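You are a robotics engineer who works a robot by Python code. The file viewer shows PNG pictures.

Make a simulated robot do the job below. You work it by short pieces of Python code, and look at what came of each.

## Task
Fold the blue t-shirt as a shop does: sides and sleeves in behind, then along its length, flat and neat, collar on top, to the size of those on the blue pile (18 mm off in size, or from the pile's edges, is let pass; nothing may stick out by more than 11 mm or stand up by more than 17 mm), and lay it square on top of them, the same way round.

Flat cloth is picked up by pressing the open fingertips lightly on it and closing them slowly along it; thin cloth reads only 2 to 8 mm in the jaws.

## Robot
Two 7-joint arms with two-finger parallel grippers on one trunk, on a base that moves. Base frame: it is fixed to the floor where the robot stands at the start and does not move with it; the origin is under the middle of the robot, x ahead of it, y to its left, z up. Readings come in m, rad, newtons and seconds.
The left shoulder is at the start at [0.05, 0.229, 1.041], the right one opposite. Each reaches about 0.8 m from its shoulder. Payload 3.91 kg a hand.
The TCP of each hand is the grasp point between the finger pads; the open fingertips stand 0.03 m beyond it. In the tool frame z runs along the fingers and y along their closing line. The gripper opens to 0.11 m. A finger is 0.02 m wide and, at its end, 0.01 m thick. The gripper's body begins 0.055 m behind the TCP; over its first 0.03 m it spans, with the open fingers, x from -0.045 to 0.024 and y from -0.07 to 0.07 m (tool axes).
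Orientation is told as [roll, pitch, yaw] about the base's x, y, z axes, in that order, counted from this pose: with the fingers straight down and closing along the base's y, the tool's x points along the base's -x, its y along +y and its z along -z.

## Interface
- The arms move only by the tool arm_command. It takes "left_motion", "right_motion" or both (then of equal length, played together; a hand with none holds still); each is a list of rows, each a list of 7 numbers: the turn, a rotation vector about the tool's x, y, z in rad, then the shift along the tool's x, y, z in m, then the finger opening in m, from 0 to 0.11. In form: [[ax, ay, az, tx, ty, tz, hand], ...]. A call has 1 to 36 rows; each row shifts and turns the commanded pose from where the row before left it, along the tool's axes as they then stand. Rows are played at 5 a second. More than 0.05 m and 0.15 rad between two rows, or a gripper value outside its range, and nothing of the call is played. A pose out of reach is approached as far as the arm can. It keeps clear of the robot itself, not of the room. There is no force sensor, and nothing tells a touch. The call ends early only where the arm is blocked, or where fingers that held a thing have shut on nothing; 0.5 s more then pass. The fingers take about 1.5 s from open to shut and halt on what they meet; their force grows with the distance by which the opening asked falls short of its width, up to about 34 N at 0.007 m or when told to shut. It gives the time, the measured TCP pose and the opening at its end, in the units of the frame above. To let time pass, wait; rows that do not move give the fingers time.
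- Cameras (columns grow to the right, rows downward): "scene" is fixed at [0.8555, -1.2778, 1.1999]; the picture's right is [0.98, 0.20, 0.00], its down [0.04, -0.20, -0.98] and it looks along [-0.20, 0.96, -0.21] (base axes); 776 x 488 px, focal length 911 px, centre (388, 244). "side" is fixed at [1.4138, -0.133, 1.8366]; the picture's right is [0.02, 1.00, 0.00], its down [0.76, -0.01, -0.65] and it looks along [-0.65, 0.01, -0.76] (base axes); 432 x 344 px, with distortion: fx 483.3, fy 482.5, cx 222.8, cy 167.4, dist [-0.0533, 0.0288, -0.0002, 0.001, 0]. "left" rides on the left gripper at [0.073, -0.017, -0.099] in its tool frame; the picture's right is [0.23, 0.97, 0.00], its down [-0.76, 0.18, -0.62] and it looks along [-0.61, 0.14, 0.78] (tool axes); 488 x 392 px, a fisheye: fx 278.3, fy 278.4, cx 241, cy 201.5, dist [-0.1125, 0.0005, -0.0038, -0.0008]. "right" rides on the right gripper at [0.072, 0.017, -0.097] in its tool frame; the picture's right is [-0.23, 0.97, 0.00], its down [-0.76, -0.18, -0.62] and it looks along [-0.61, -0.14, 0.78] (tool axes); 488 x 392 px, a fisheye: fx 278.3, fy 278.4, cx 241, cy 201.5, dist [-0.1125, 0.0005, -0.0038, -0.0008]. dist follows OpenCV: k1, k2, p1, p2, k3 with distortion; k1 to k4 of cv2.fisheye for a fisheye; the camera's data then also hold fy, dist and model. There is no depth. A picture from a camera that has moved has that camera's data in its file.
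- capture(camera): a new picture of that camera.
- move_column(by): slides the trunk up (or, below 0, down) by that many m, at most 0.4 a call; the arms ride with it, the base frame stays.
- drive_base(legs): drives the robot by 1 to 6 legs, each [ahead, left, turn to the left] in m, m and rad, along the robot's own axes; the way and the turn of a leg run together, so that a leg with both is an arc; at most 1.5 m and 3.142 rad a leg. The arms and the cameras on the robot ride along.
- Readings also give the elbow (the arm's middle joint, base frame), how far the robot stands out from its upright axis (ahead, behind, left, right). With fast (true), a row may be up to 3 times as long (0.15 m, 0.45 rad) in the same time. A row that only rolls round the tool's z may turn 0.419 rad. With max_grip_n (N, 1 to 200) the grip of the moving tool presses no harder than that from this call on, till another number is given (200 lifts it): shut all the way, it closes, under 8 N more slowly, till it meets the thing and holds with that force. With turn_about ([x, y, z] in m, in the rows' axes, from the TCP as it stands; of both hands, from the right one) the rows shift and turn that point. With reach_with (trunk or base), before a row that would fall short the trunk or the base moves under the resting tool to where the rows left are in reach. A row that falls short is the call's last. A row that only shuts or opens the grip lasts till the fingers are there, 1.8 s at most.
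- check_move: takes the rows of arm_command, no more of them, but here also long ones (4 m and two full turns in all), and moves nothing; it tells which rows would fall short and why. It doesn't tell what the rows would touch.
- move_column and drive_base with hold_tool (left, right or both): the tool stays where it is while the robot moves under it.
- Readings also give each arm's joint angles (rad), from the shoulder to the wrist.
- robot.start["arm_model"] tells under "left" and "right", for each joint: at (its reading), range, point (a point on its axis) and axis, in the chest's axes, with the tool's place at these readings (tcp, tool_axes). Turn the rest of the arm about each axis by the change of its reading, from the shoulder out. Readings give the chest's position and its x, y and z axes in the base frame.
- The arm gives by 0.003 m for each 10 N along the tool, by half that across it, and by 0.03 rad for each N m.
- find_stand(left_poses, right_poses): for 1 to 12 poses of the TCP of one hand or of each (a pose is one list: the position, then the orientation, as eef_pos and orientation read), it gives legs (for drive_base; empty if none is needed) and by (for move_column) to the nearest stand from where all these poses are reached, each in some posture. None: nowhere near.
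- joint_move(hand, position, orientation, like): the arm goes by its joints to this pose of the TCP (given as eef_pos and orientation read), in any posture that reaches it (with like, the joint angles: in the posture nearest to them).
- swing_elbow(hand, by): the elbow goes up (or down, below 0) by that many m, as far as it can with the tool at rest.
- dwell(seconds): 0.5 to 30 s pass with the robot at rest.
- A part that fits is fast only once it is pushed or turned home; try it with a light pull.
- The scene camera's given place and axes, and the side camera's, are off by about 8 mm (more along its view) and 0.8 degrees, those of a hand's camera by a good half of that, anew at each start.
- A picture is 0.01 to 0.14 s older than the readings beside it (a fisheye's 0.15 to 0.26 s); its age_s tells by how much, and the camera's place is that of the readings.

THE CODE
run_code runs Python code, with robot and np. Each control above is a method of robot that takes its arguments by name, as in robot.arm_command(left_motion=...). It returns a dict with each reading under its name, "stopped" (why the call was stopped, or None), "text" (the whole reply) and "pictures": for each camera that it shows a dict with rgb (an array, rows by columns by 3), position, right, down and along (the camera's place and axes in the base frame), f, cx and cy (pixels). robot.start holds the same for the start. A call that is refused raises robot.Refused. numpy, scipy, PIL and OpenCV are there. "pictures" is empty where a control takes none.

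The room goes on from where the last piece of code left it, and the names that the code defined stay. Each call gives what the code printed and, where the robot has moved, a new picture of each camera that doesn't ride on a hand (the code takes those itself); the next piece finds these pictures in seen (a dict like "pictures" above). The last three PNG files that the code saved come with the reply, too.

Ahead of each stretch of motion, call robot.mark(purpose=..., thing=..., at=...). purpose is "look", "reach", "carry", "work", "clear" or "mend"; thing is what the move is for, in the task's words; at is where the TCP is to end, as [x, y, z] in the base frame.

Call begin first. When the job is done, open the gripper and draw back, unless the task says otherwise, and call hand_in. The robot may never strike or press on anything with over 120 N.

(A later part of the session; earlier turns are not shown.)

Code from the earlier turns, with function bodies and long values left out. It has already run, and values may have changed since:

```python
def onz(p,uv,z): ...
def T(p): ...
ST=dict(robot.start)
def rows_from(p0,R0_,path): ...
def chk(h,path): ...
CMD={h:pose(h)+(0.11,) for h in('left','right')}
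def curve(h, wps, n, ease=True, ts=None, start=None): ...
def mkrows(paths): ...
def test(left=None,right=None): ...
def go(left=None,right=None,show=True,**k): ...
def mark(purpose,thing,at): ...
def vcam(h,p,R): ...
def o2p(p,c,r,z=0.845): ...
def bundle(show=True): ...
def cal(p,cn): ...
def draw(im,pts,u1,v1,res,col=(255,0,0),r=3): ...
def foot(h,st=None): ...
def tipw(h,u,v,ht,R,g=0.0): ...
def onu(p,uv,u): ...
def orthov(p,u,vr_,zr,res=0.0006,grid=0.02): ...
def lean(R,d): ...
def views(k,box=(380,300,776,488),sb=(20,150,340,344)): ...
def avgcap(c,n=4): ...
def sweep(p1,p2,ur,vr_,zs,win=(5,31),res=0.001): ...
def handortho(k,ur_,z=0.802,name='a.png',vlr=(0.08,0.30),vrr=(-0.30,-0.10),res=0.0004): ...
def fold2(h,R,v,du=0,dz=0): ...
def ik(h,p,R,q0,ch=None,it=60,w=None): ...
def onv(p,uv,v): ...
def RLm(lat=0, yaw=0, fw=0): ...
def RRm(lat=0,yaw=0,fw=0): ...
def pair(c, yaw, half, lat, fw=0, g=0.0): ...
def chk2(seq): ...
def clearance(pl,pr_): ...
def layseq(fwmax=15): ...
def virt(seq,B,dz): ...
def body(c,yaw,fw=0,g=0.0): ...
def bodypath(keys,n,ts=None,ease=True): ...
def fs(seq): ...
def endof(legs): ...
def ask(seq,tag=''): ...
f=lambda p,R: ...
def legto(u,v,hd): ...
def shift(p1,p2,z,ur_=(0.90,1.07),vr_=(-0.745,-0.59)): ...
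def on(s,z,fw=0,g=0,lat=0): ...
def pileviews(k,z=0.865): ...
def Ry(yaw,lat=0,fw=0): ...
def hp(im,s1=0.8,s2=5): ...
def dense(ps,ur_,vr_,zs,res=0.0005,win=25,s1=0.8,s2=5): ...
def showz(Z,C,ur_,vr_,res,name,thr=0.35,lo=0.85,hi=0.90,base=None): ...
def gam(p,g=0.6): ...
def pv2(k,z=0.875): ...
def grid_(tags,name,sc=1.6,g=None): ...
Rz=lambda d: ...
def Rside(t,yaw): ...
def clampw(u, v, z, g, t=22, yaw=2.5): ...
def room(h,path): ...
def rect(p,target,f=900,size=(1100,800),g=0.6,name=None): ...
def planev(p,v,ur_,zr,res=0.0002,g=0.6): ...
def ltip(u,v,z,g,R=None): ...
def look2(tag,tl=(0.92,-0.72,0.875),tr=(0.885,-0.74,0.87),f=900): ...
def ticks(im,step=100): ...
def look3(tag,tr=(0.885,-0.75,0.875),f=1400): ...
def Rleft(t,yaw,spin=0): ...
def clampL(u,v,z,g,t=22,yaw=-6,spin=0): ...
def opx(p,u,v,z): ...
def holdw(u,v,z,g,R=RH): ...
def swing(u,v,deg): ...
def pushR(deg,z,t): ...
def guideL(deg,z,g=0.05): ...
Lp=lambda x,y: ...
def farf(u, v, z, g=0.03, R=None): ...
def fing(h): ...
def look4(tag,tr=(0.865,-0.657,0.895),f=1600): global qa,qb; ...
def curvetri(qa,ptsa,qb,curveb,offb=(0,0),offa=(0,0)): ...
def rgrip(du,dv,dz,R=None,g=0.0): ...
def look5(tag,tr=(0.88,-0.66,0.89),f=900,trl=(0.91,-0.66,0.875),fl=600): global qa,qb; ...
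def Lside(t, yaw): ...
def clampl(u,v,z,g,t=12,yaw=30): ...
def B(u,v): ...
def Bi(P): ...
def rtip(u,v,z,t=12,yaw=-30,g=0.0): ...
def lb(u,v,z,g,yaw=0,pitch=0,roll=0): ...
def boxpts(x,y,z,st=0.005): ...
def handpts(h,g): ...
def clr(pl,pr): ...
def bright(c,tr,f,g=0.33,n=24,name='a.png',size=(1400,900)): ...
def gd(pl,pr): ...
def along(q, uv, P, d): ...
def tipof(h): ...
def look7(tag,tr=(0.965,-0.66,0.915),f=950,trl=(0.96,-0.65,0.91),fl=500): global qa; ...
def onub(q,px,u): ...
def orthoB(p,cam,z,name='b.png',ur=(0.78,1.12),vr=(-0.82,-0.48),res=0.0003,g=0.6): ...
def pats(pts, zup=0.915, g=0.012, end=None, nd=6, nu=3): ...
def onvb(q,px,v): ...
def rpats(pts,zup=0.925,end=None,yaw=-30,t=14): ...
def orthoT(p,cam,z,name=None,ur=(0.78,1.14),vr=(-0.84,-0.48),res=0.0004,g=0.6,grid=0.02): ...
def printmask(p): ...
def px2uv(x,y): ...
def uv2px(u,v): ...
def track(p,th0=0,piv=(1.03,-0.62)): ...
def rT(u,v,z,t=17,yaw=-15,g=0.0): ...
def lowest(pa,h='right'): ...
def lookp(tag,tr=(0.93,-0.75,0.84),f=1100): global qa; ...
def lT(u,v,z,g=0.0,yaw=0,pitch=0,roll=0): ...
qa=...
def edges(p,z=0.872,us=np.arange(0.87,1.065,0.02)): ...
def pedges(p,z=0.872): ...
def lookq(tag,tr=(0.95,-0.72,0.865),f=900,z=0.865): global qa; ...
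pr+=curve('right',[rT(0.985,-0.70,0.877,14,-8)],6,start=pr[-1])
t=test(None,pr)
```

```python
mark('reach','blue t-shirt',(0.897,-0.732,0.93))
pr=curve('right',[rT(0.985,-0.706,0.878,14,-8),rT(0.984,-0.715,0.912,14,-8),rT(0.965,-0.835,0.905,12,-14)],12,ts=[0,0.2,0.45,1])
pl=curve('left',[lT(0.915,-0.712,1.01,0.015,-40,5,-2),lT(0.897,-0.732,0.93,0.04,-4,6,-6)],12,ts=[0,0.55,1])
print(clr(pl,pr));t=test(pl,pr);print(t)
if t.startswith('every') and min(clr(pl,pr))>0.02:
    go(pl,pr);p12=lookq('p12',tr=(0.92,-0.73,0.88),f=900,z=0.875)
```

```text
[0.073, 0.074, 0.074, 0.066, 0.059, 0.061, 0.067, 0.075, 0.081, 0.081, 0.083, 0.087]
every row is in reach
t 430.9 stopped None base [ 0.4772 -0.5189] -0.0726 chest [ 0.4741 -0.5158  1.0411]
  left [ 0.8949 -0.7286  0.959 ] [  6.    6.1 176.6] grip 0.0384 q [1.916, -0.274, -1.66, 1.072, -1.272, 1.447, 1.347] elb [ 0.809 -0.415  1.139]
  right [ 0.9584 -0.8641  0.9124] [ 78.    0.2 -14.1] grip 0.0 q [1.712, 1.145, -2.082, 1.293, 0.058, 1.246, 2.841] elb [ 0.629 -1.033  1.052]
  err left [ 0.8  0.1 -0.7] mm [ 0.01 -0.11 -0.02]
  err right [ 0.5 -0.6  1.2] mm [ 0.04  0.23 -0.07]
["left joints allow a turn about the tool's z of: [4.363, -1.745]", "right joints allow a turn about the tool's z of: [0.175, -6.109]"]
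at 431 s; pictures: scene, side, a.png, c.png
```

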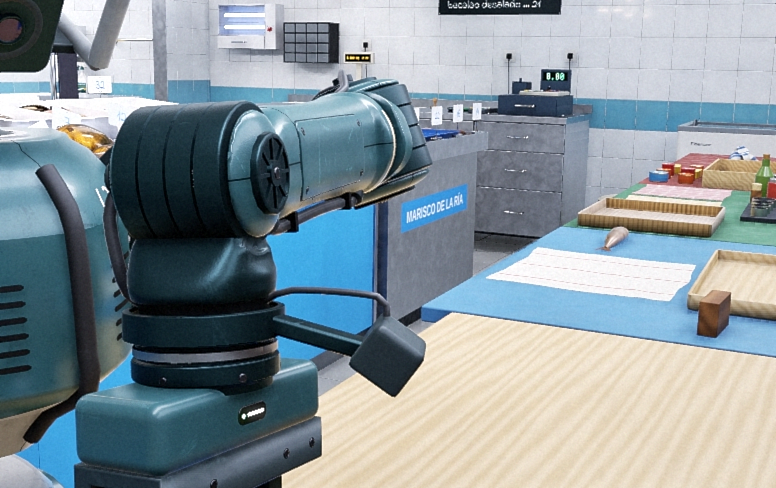

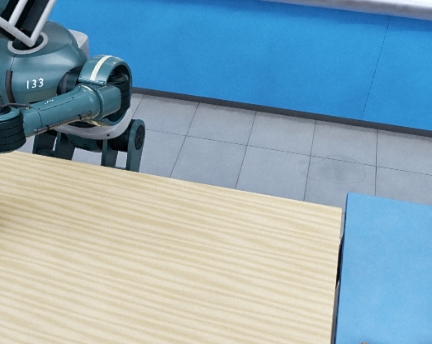

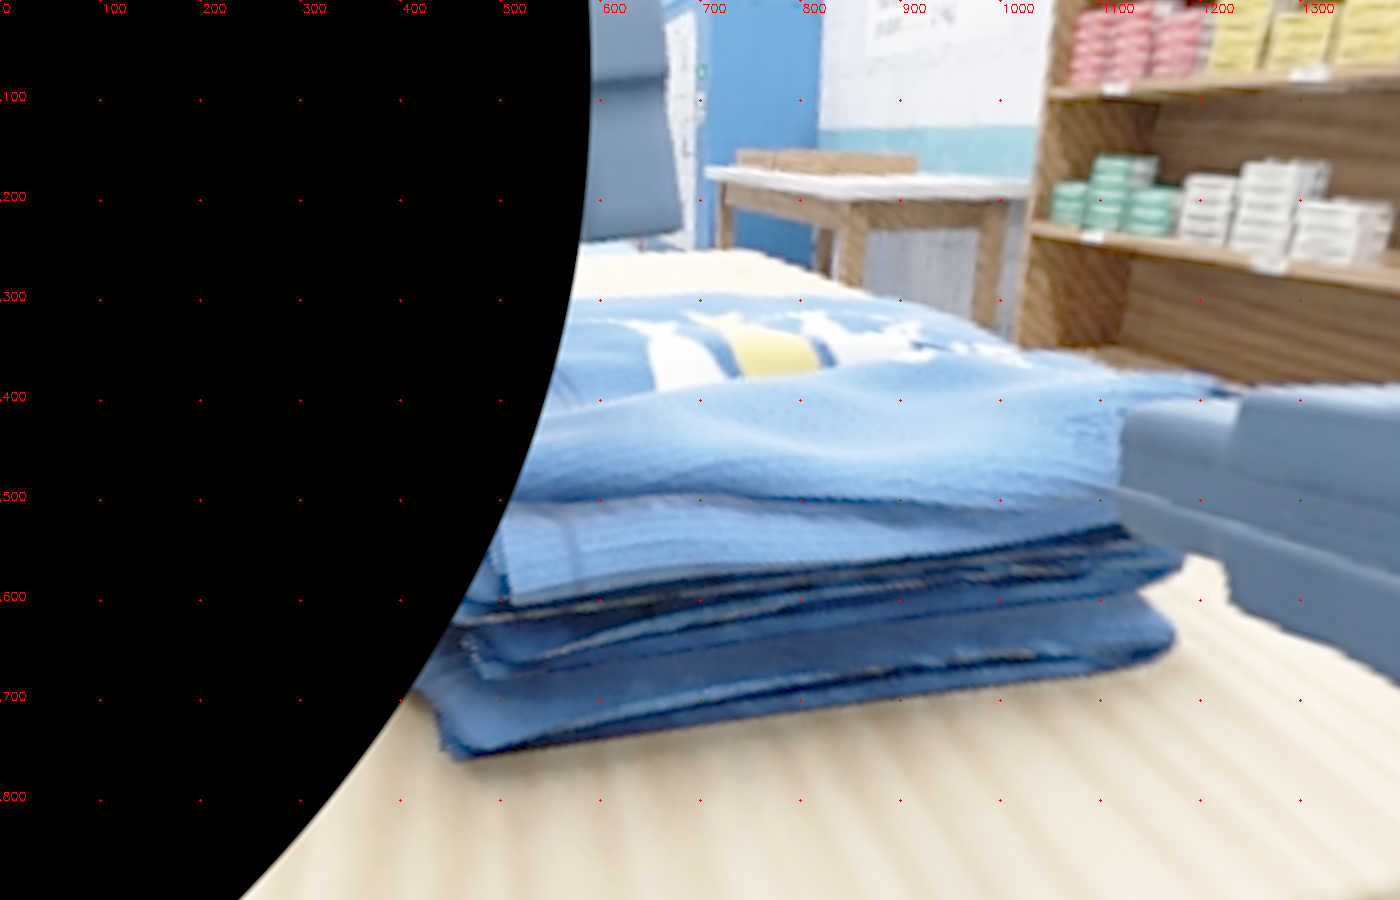

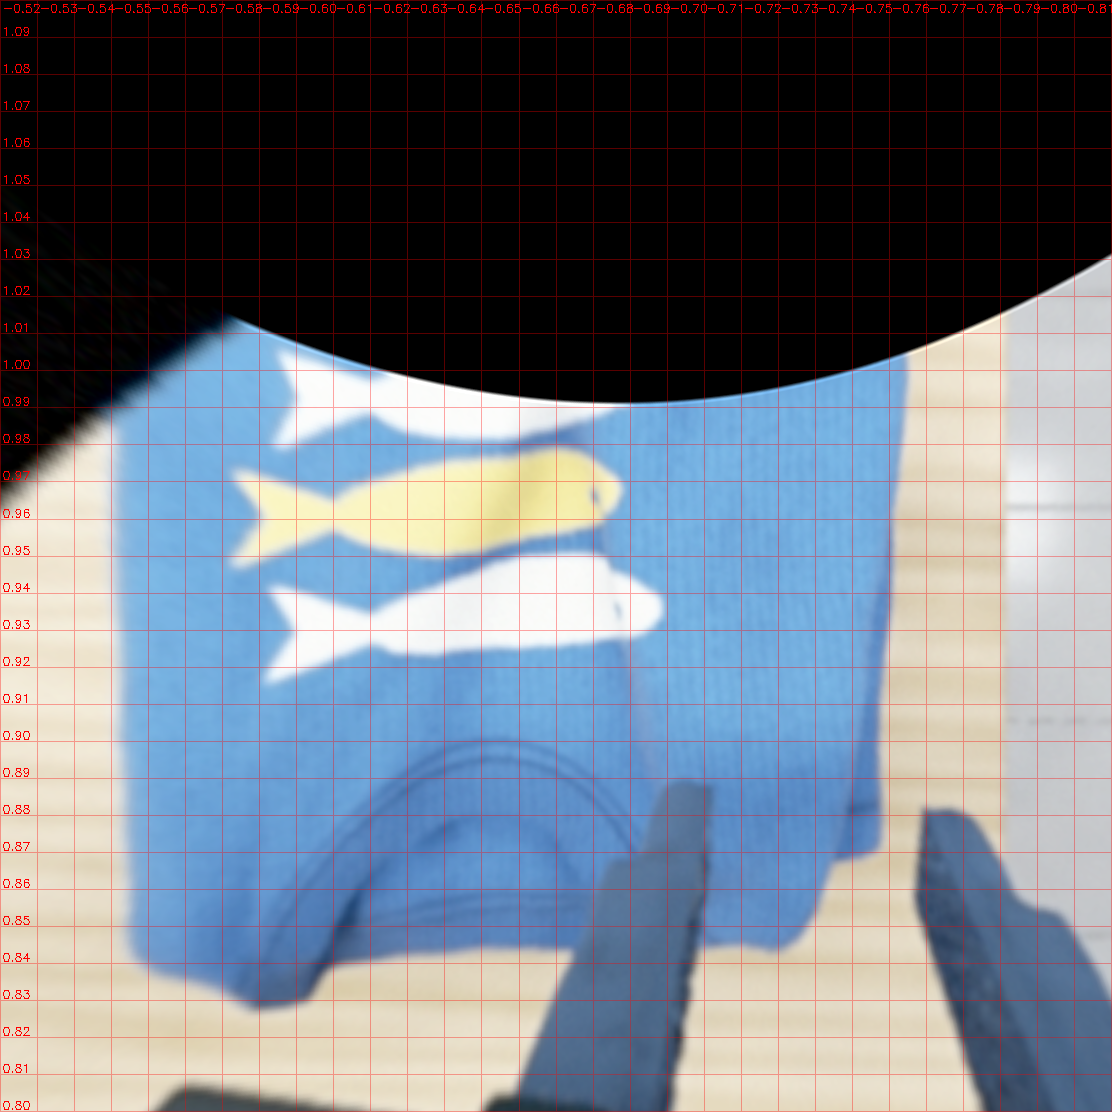

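```python
mark('mend','blue t-shirt',(0.90,-0.738,0.8735))
pl=curve('left',[lT(0.90,-0.740,0.895,0.04,-4,6,-6),lT(0.90,-0.739,0.874,0.04,-4,6,-6)],7)
pl+=curve('left',[lT(0.90,-0.735,0.874,0.0,-4,6,-6)],9,ease=False,start=pl[-1]);pl+=[pl[-1]]*2
t=test(pl,None);print(t)
if t.startswith('every'):
    go(pl,None);p13=look5('p13',tr=(0.93,-0.73,0.88),f=900,trl=(0.91,-0.72,0.88),fl=600)
```

```text
every row is in reach
t 440.7 stopped None base [ 0.4772 -0.5189] -0.0726 chest [ 0.4741 -0.5158  1.0411]
  left [ 0.899  -0.7316  0.9028] [  5.9   6.1 176.8] grip 0.0046 q [1.826, -0.284, -1.735, 1.093, -1.328, 1.358, 1.368] elb [ 0.816 -0.418  1.112]
  right [ 0.9584 -0.8638  0.9127] [ 78.    0.2 -14.1] grip 0.0 q [1.714, 1.145, -2.084, 1.295, 0.058, 1.244, 2.843] elb [ 0.629 -1.033  1.052]
  err left [ 2.   0.1 -0.9] mm [ 0.12 -0.17  0.22]
["left joints allow a turn about the tool's z of: [4.363, -1.745]"]
at 441 s; pictures: scene, side, a.png, b.png
```

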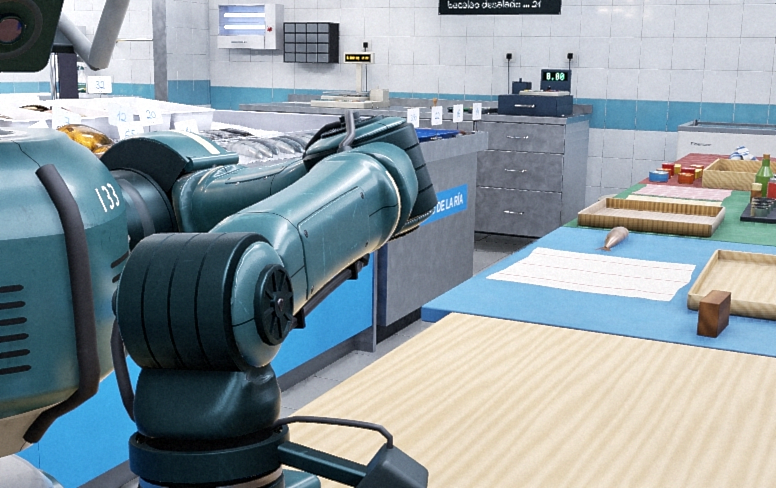

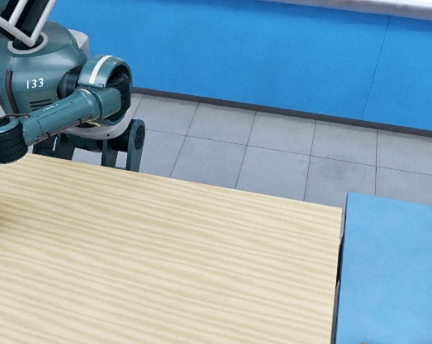

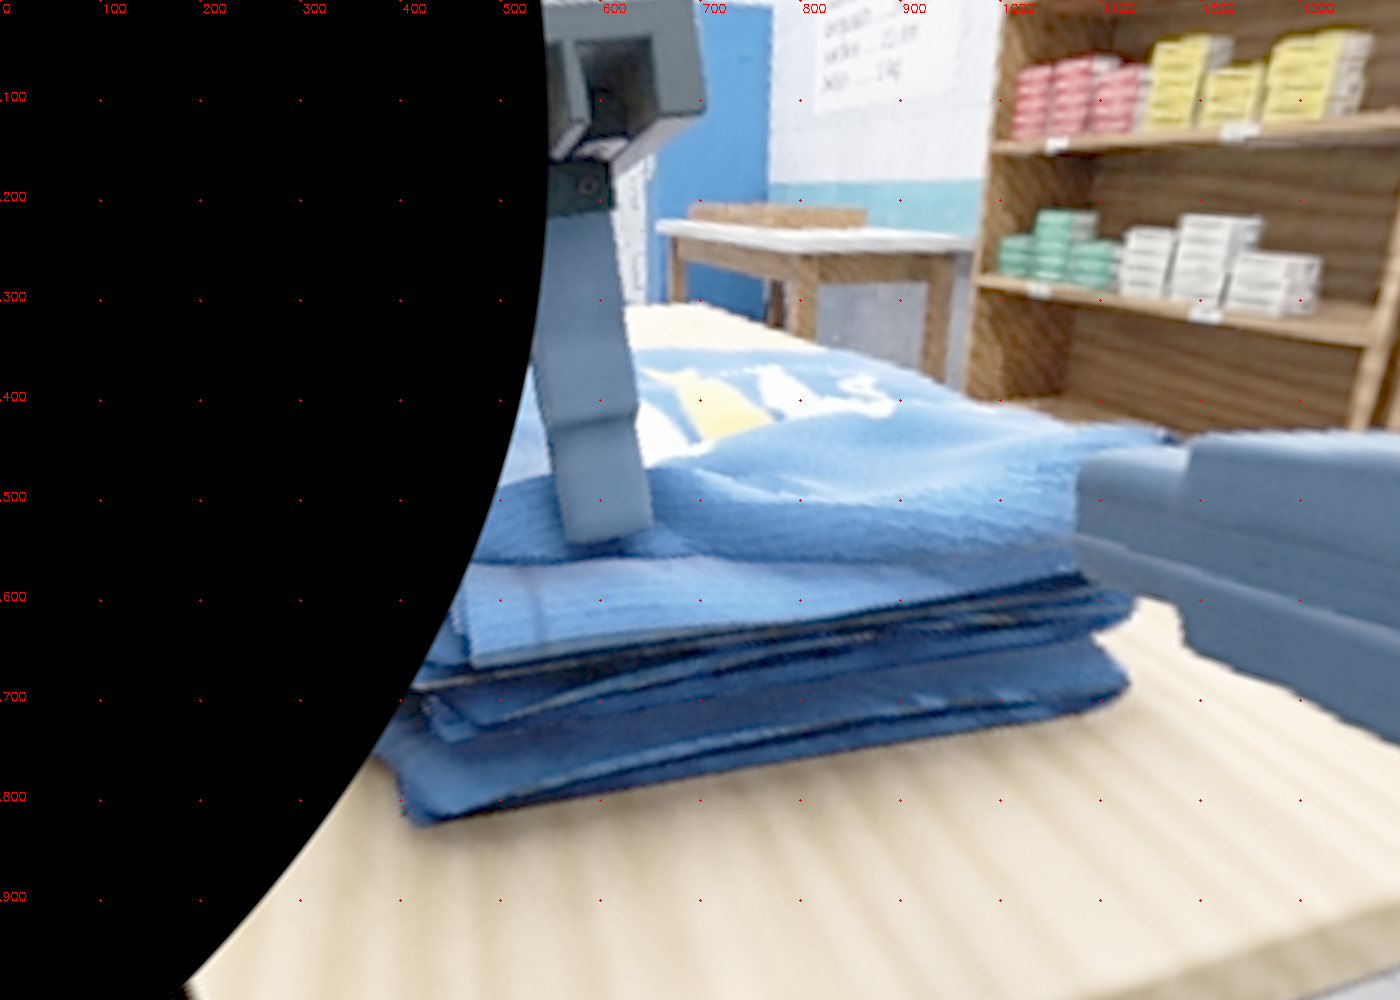

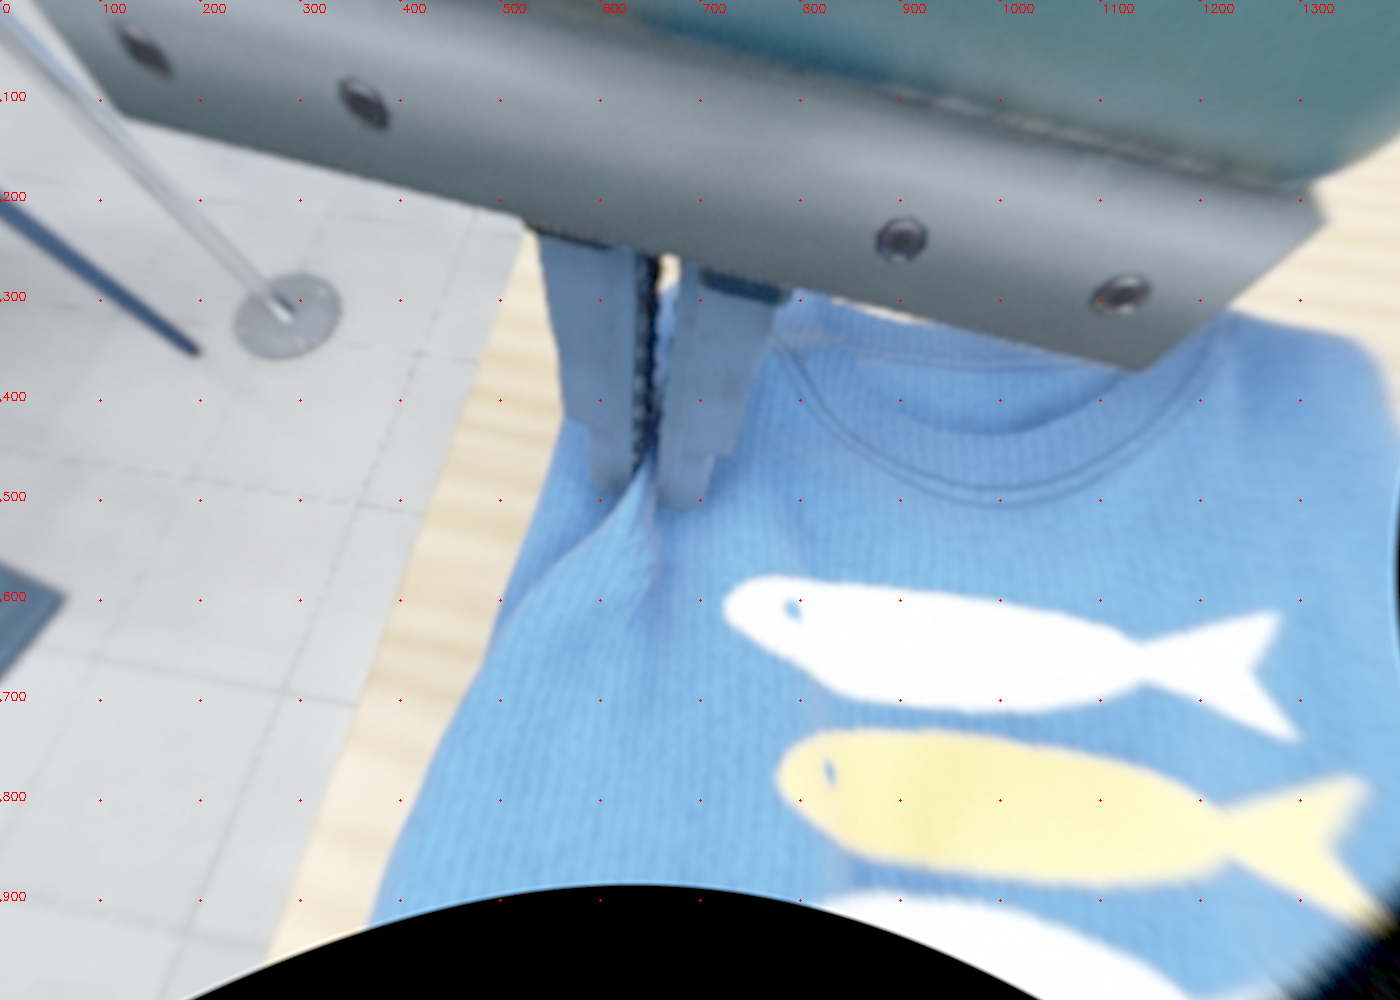

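```python
print(CMD)
print(T(tipof('left')) if True else None, T(tipof('right')))
```

```text
{'left': (array([ 0.89708933, -0.73167018,  0.90367221]), array([[ 0.99286146, -0.06937434,  0.09702224],
       [-0.05847476, -0.99209929, -0.11099415],
       [ 0.10395585,  0.10452846, -0.9890738 ]]), np.float64(0.0)), 'right': (array([ 0.95790094, -0.86347277,  0.91123735]), array([[-9.70295726e-01,  5.02983904e-02,  2.36635322e-01],
       [ 2.41921896e-01,  2.01735825e-01,  9.49092437e-01],
       [ 2.77555756e-17,  9.78147601e-01, -2.07911691e-01]]), np.float64(0.0))}
[ 1.04955814 -0.50215155  0.87312966] [ 1.13483215 -0.58484796  0.90645223]
at 441 s; pictures: none, as the robot has not moved
```

```python
print(tipof('left'),tipof('right'),ST['left_opening'] if 'left_opening' in ST else list(ST.keys()))
k=look5('s206',tr=(0.95,-0.74,0.875),f=1000,trl=(0.93,-0.70,0.875),fl=600)
```

```text
[ 0.9020526  -0.73486704  0.87312966] [ 0.96549021 -0.83529624  0.90645223] ['stopped', 'text', 'clock', 'left_eef_pos', 'left_orientation', 'left_grip_width', 'left_joint angles', 'left_elbow', 'right_eef_pos', 'right_orientation', 'right_grip_width', 'right_joint angles', 'right_elbow', "left joints allow a turn about the tool's z of", 'trunk travel left (down, up)', 'robot x, y, heading', 'stands out', 'chest position', 'chest axes', 'pictures']
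at 441 s; pictures: a.png, b.png
```

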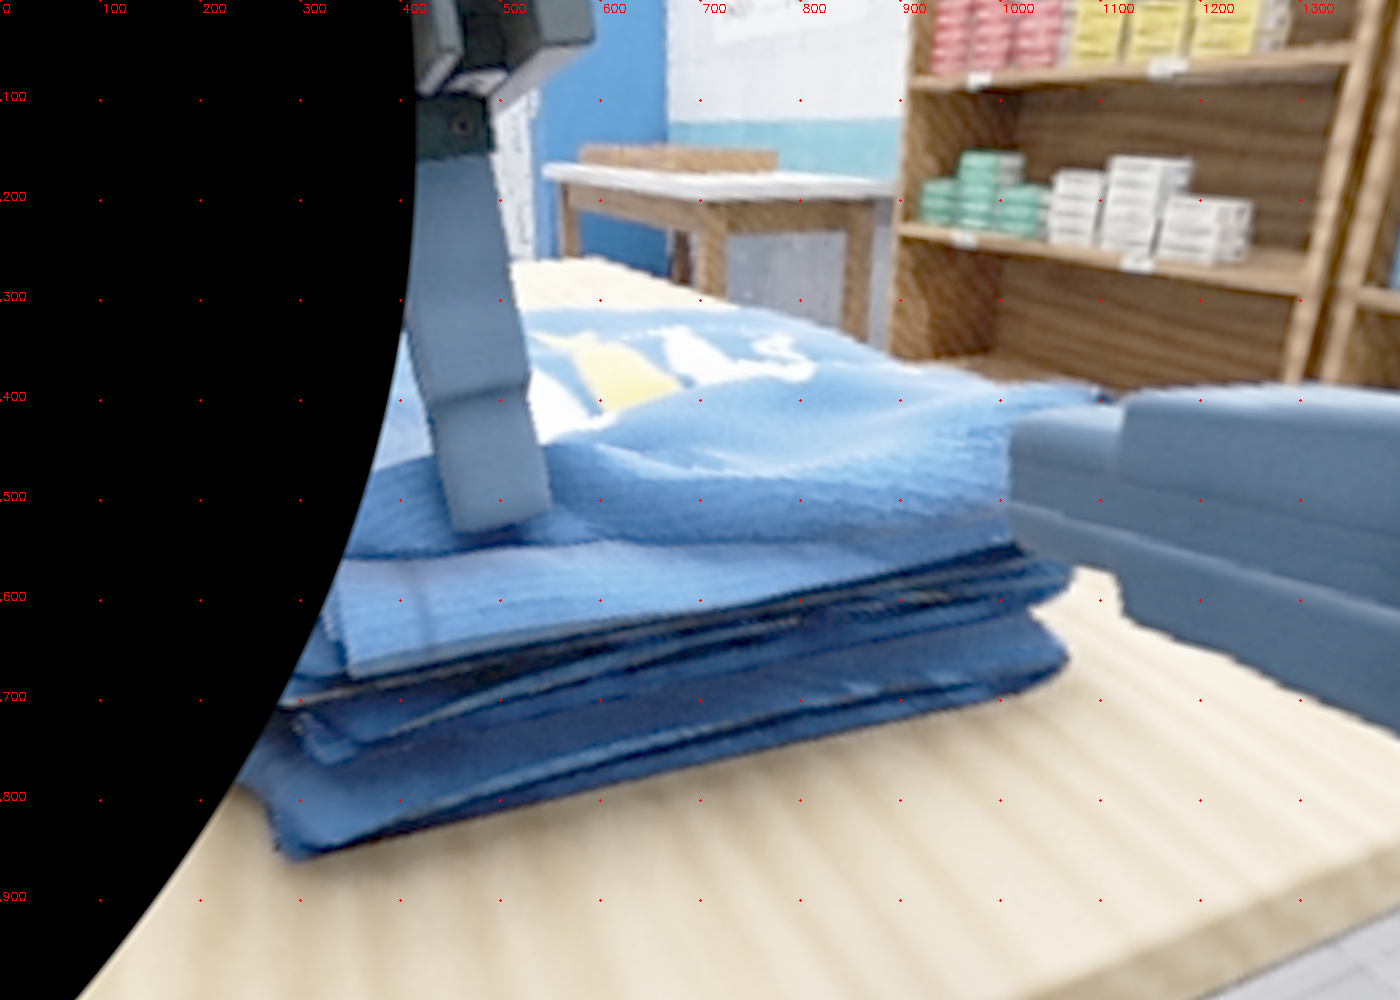

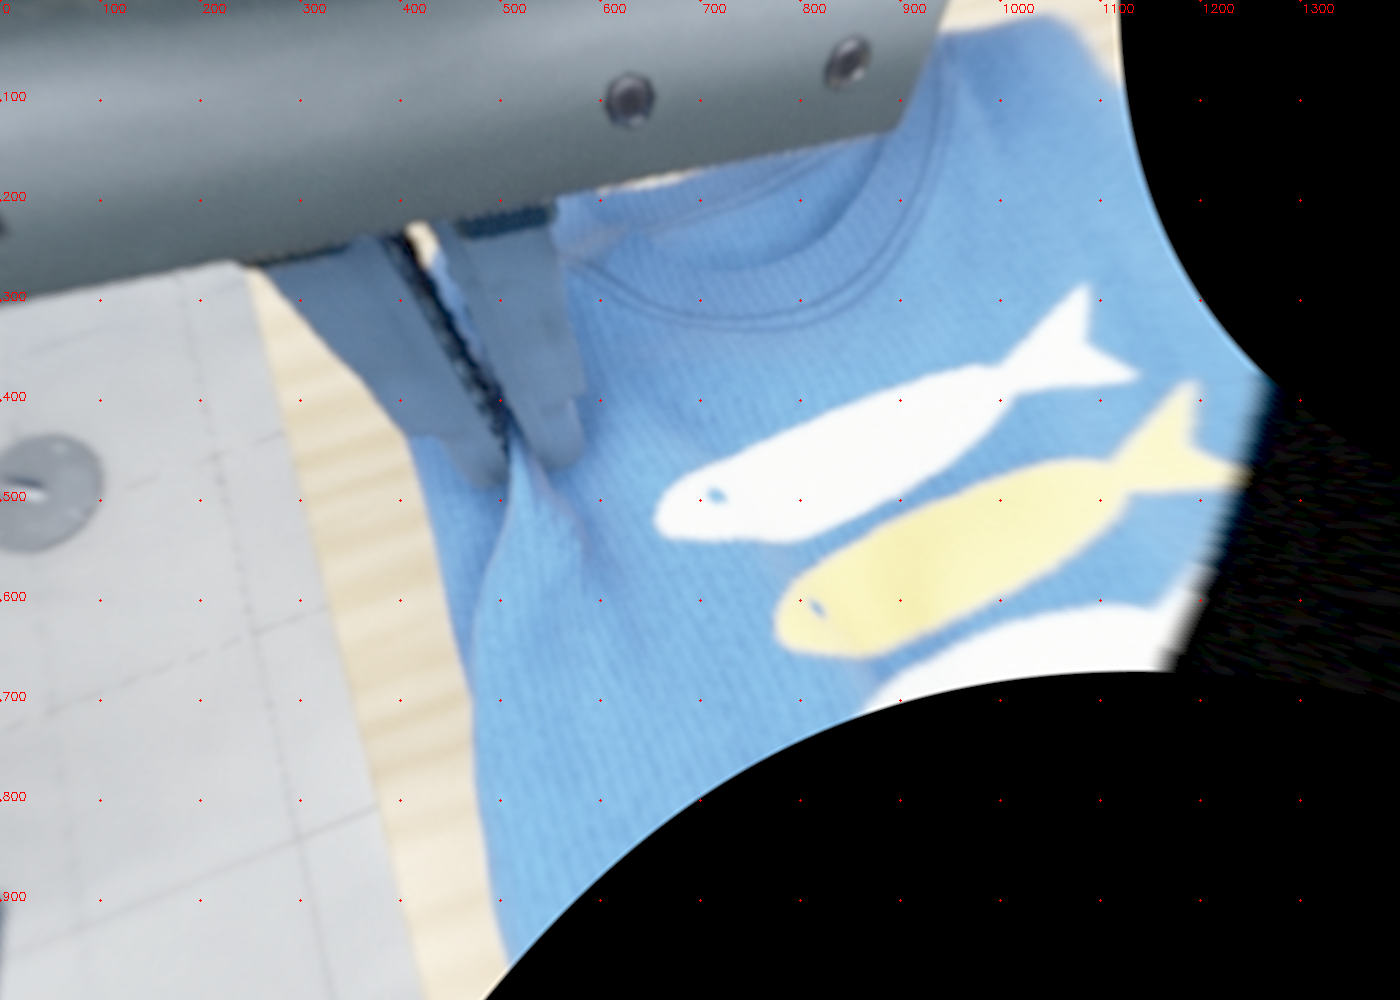

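```python
pl=curve('left',[lT(0.902,-0.727,0.90,0.0,-4,6,-6),lT(0.91,-0.702,0.94,0.0,-4,6,-6)],8)
print(test(pl,None)[:80])
mark('mend','blue t-shirt: lift its top layer at the right side',pl[-1][0])
r=go(pl,None)
k=look5('s207',tr=(0.95,-0.73,0.885),f=1100,trl=(0.93,-0.68,0.885),fl=600)
```

```text
every row is in reach
t 442.7 stopped None base [ 0.4772 -0.5189] -0.0726 chest [ 0.4741 -0.5158  1.0411]
  left [ 0.9089 -0.6991  0.9688] [  5.9   6.  176.9] grip 0.0046 q [1.929, -0.18, -1.655, 1.147, -1.267, 1.459, 1.333] elb [ 0.818 -0.387  1.145]
  right [ 0.9584 -0.8638  0.9126] [ 78.    0.2 -14.1] grip 0.0 q [1.712, 1.145, -2.084, 1.295, 0.058, 1.244, 2.843] elb [ 0.629 -1.033  1.052]
  err left [ 1.8 -0.4 -0.9] mm [ 0.13 -0.06  0.28]
["left joints allow a turn about the tool's z of: [4.363, -1.745]"]
at 443 s; pictures: scene, side, a.png, b.png
```

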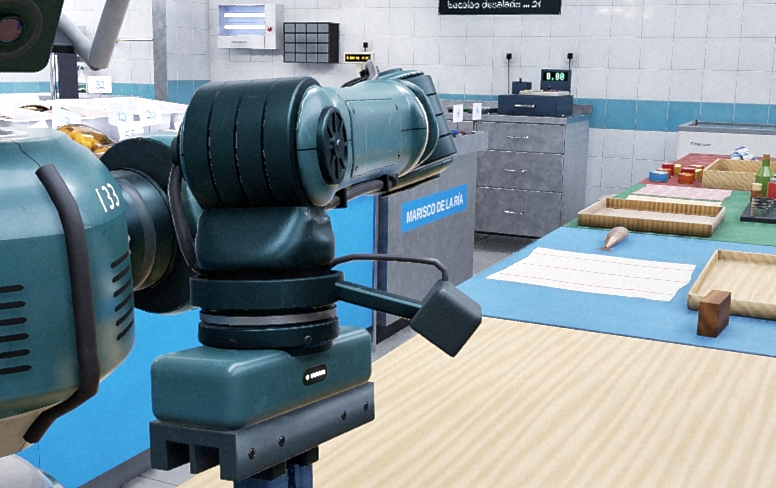

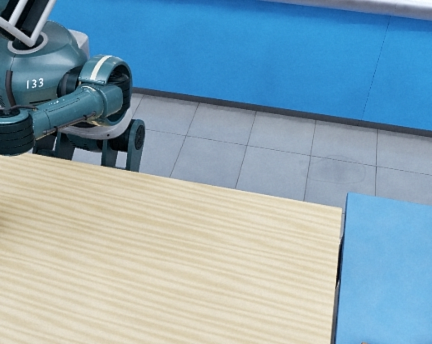

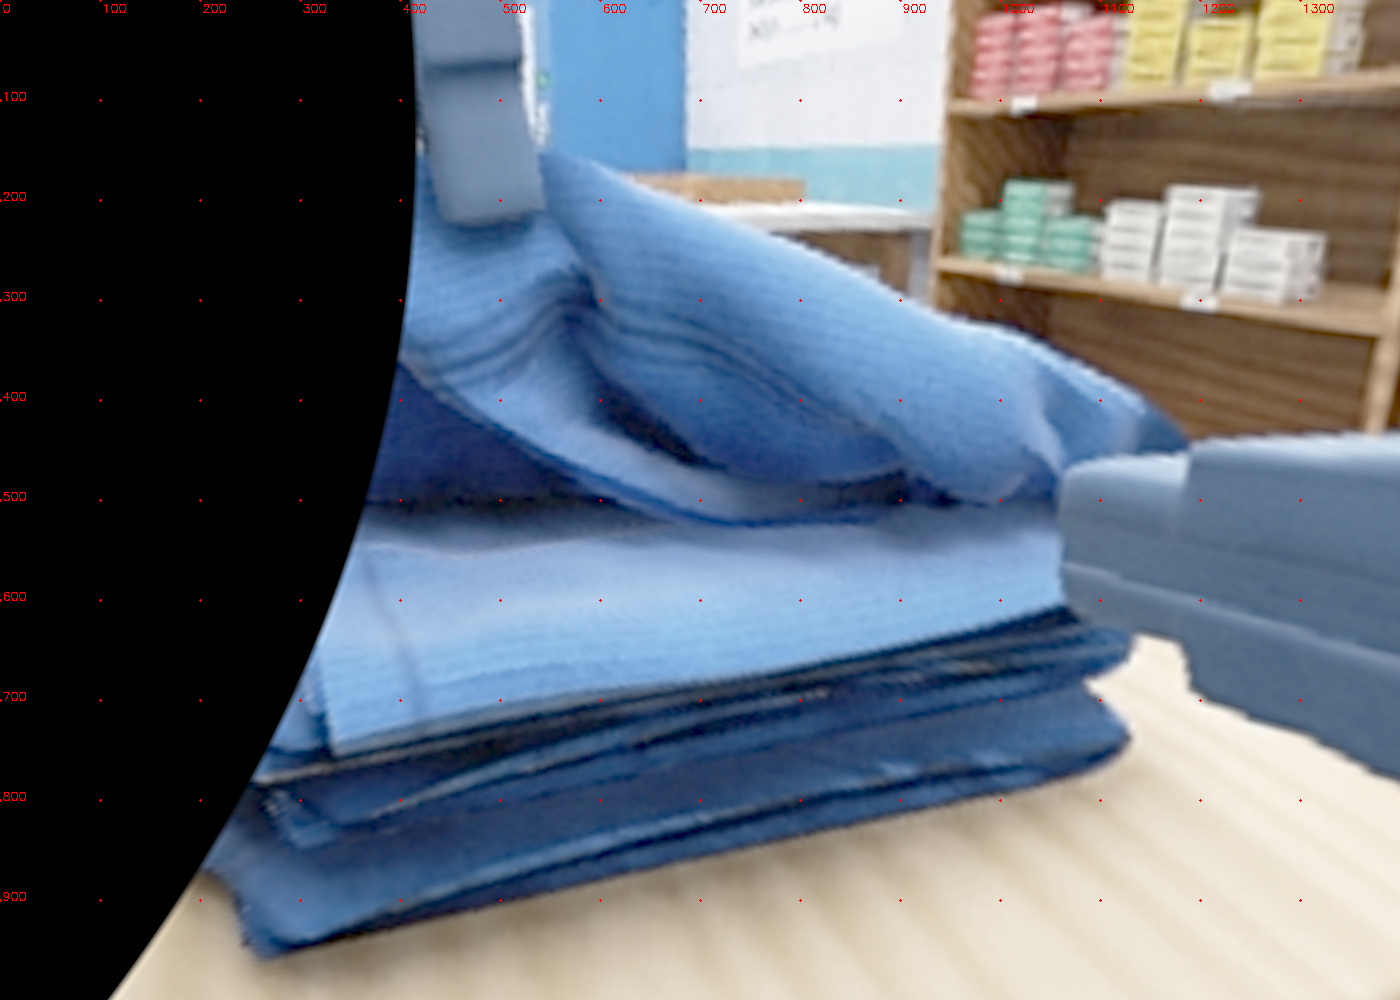

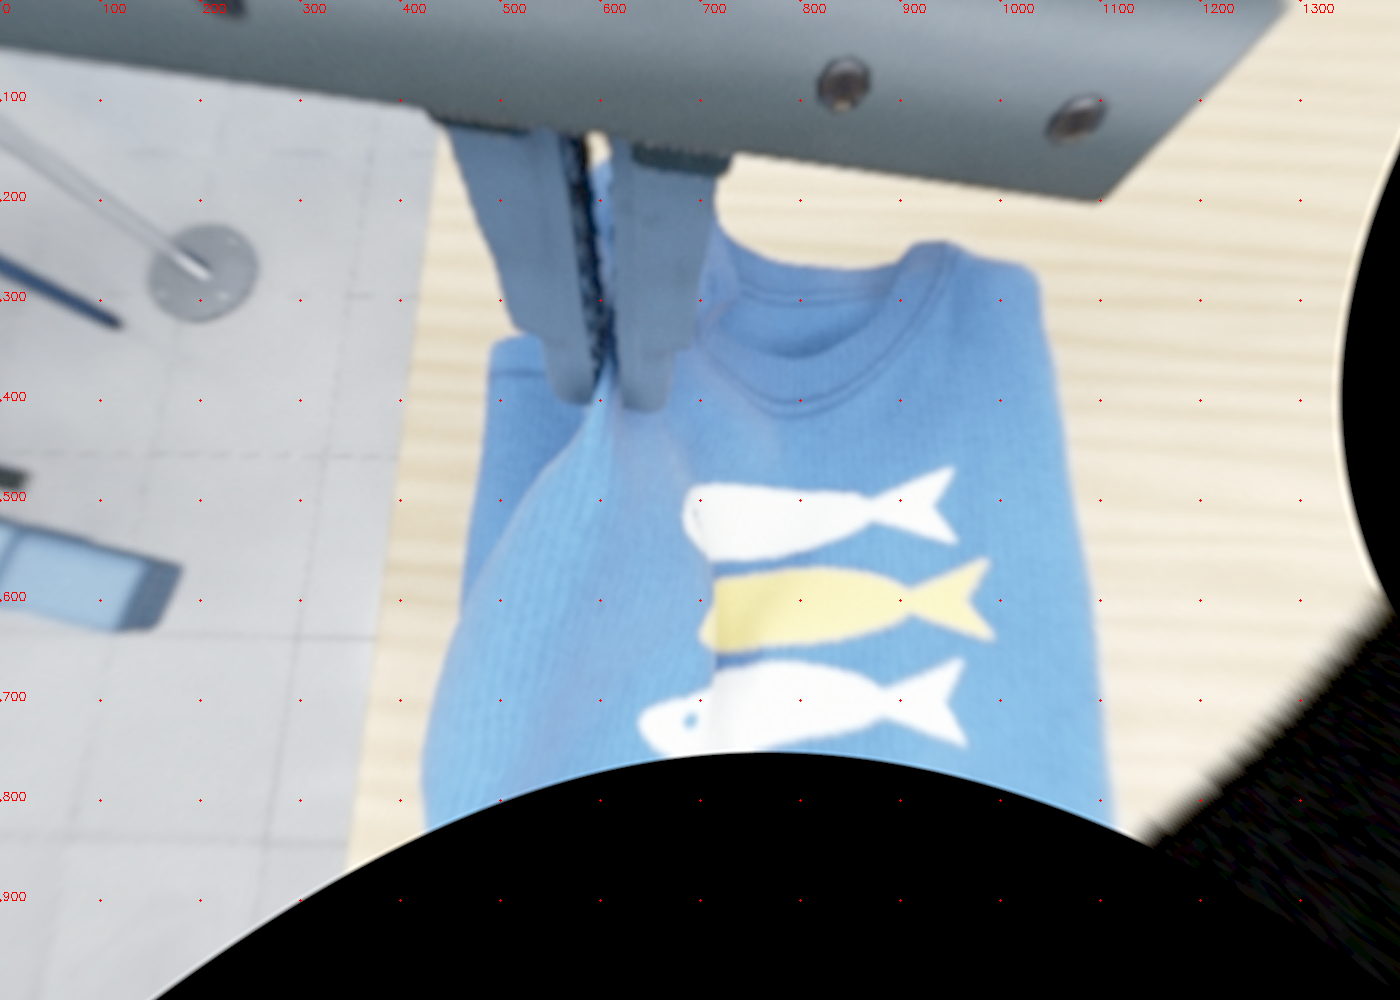

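```python
for nm,px in dict(flapin0=(370,540),flapin1=(450,550),flapin2=(550,541),flapin3=(640,528),sleeve1=(730,526),sleeve2=(800,522),sleeve3=(870,520),top1=(980,502),top2=(1050,495),fold0=(330,755),fold1=(550,712),fold2=(800,668),fold3=(1050,608)).items():
    print(nm,[T(onz(qa,px,z)).round(3)[:2] for z in (0.862,0.868,0.874)])
qa=bright('right',(0.96,-0.72,0.875),1700,g=0.45,n=16,name='a.png',size=(1400,900))
```

```text
flapin0 [array([[ 0.888, -0.66 ,  0.862]]), array([[ 0.886, -0.678,  0.868]]), array([[ 0.884, -0.696,  0.874]])]
flapin1 [array([[ 0.905, -0.676,  0.862]]), array([[ 0.902, -0.693,  0.868]]), array([[ 0.899, -0.709,  0.874]])]
flapin2 [array([[ 0.93 , -0.679,  0.862]]), array([[ 0.926, -0.696,  0.868]]), array([[ 0.921, -0.712,  0.874]])]
flapin3 [array([[ 0.955, -0.679,  0.862]]), array([[ 0.949, -0.695,  0.868]]), array([[ 0.943, -0.712,  0.874]])]
sleeve1 [array([[ 0.978, -0.687,  0.862]]), array([[ 0.97 , -0.703,  0.868]]), array([[ 0.962, -0.719,  0.874]])]
sleeve2 [array([[ 0.996, -0.691,  0.862]]), array([[ 0.988, -0.707,  0.868]]), array([[ 0.979, -0.723,  0.874]])]
sleeve3 [array([[ 1.015, -0.697,  0.862]]), array([[ 1.005, -0.713,  0.868]]), array([[ 0.995, -0.728,  0.874]])]
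top1 [array([[ 1.052, -0.696,  0.862]]), array([[ 1.04 , -0.712,  0.868]]), array([[ 1.027, -0.727,  0.874]])]
top2 [array([[ 1.075, -0.699,  0.862]]), array([[ 1.061, -0.714,  0.868]]), array([[ 1.048, -0.729,  0.874]])]
fold0 [array([[ 0.867, -0.767,  0.862]]), array([[ 0.867, -0.778,  0.868]]), array([[ 0.866, -0.789,  0.874]])]
fold1 [array([[ 0.904, -0.768,  0.862]]), array([[ 0.902, -0.779,  0.868]]), array([[ 0.899, -0.79 ,  0.874]])]
fold2 [array([[ 0.954, -0.77 ,  0.862]]), array([[ 0.947, -0.781,  0.868]]), array([[ 0.941, -0.792,  0.874]])]
fold3 [array([[ 1.018, -0.766,  0.862]]), array([[ 1.008, -0.777,  0.868]]), array([[ 0.997, -0.788,  0.874]])]
at 443 s; pictures: a.png
```

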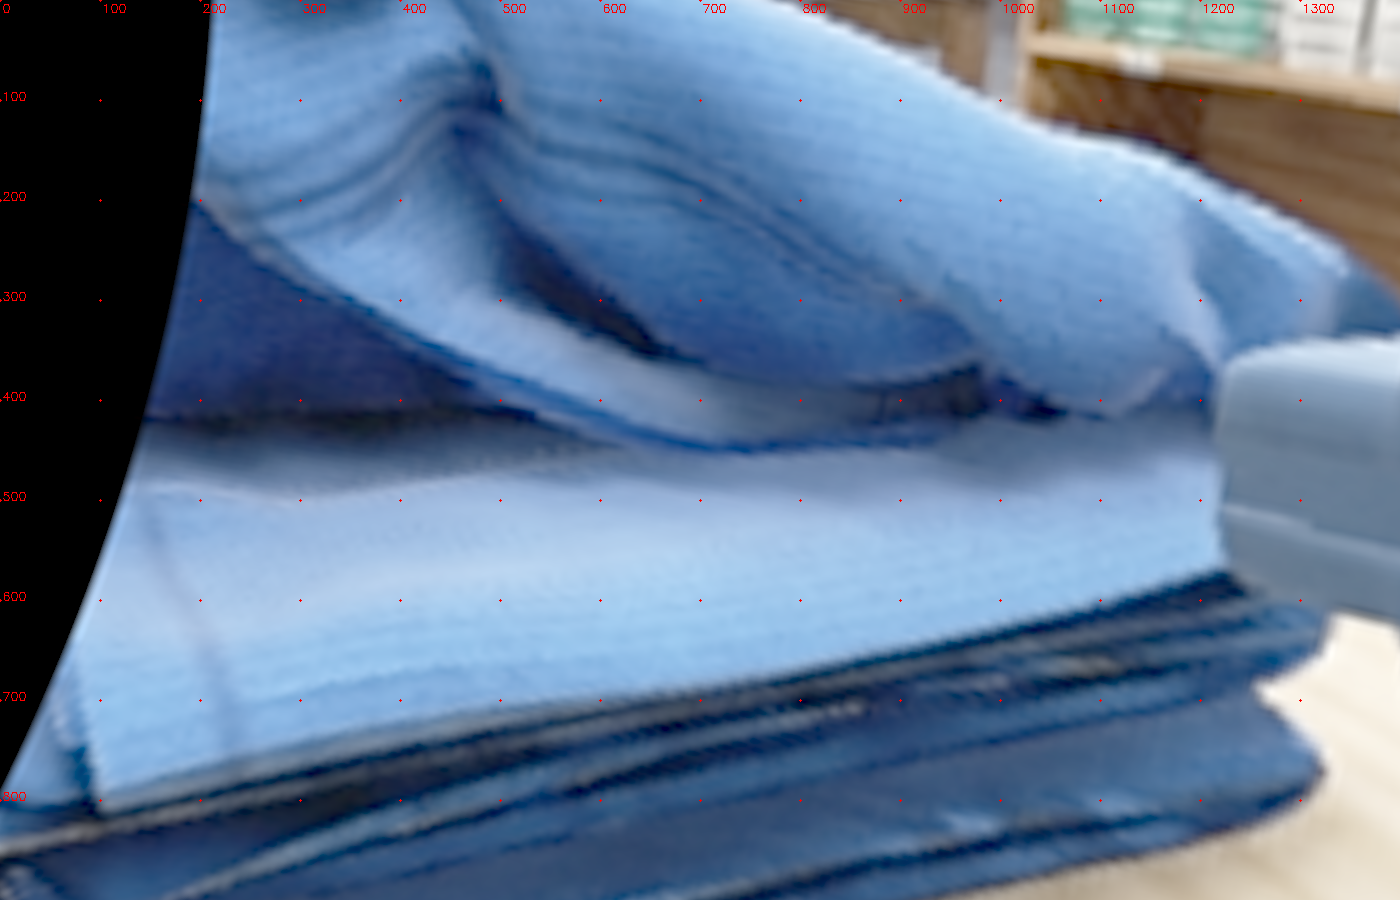

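```python
pl=curve('left',[lT(0.918,-0.668,0.975,0.0,-4,6,-6)],6)
print(test(pl,None)[:80])
mark('mend','blue t-shirt: lift its top layer at the right side',pl[-1][0])
r=go(pl,None)
k=look5('s208',tr=(0.95,-0.73,0.885),f=1100,trl=(0.93,-0.68,0.885),fl=600)
```

```text
every row is in reach
t 444.5 stopped None base [ 0.4772 -0.5189] -0.0726 chest [ 0.4741 -0.5157  1.0411]
  left [ 0.9167 -0.665   1.0039] [  5.9   6.  176.8] grip 0.0046 q [1.979, -0.077, -1.618, 1.211, -1.236, 1.515, 1.307] elb [ 0.82  -0.355  1.163]
  right [ 0.9584 -0.8638  0.9126] [ 78.    0.2 -14.1] grip 0.0 q [1.712, 1.145, -2.084, 1.295, 0.058, 1.244, 2.843] elb [ 0.629 -1.033  1.052]
  err left [ 1.6 -0.3 -0.8] mm [ 0.13 -0.06  0.22]
["left joints allow a turn about the tool's z of: [4.189, -1.745]"]
at 445 s; pictures: scene, side, a.png, b.png
```

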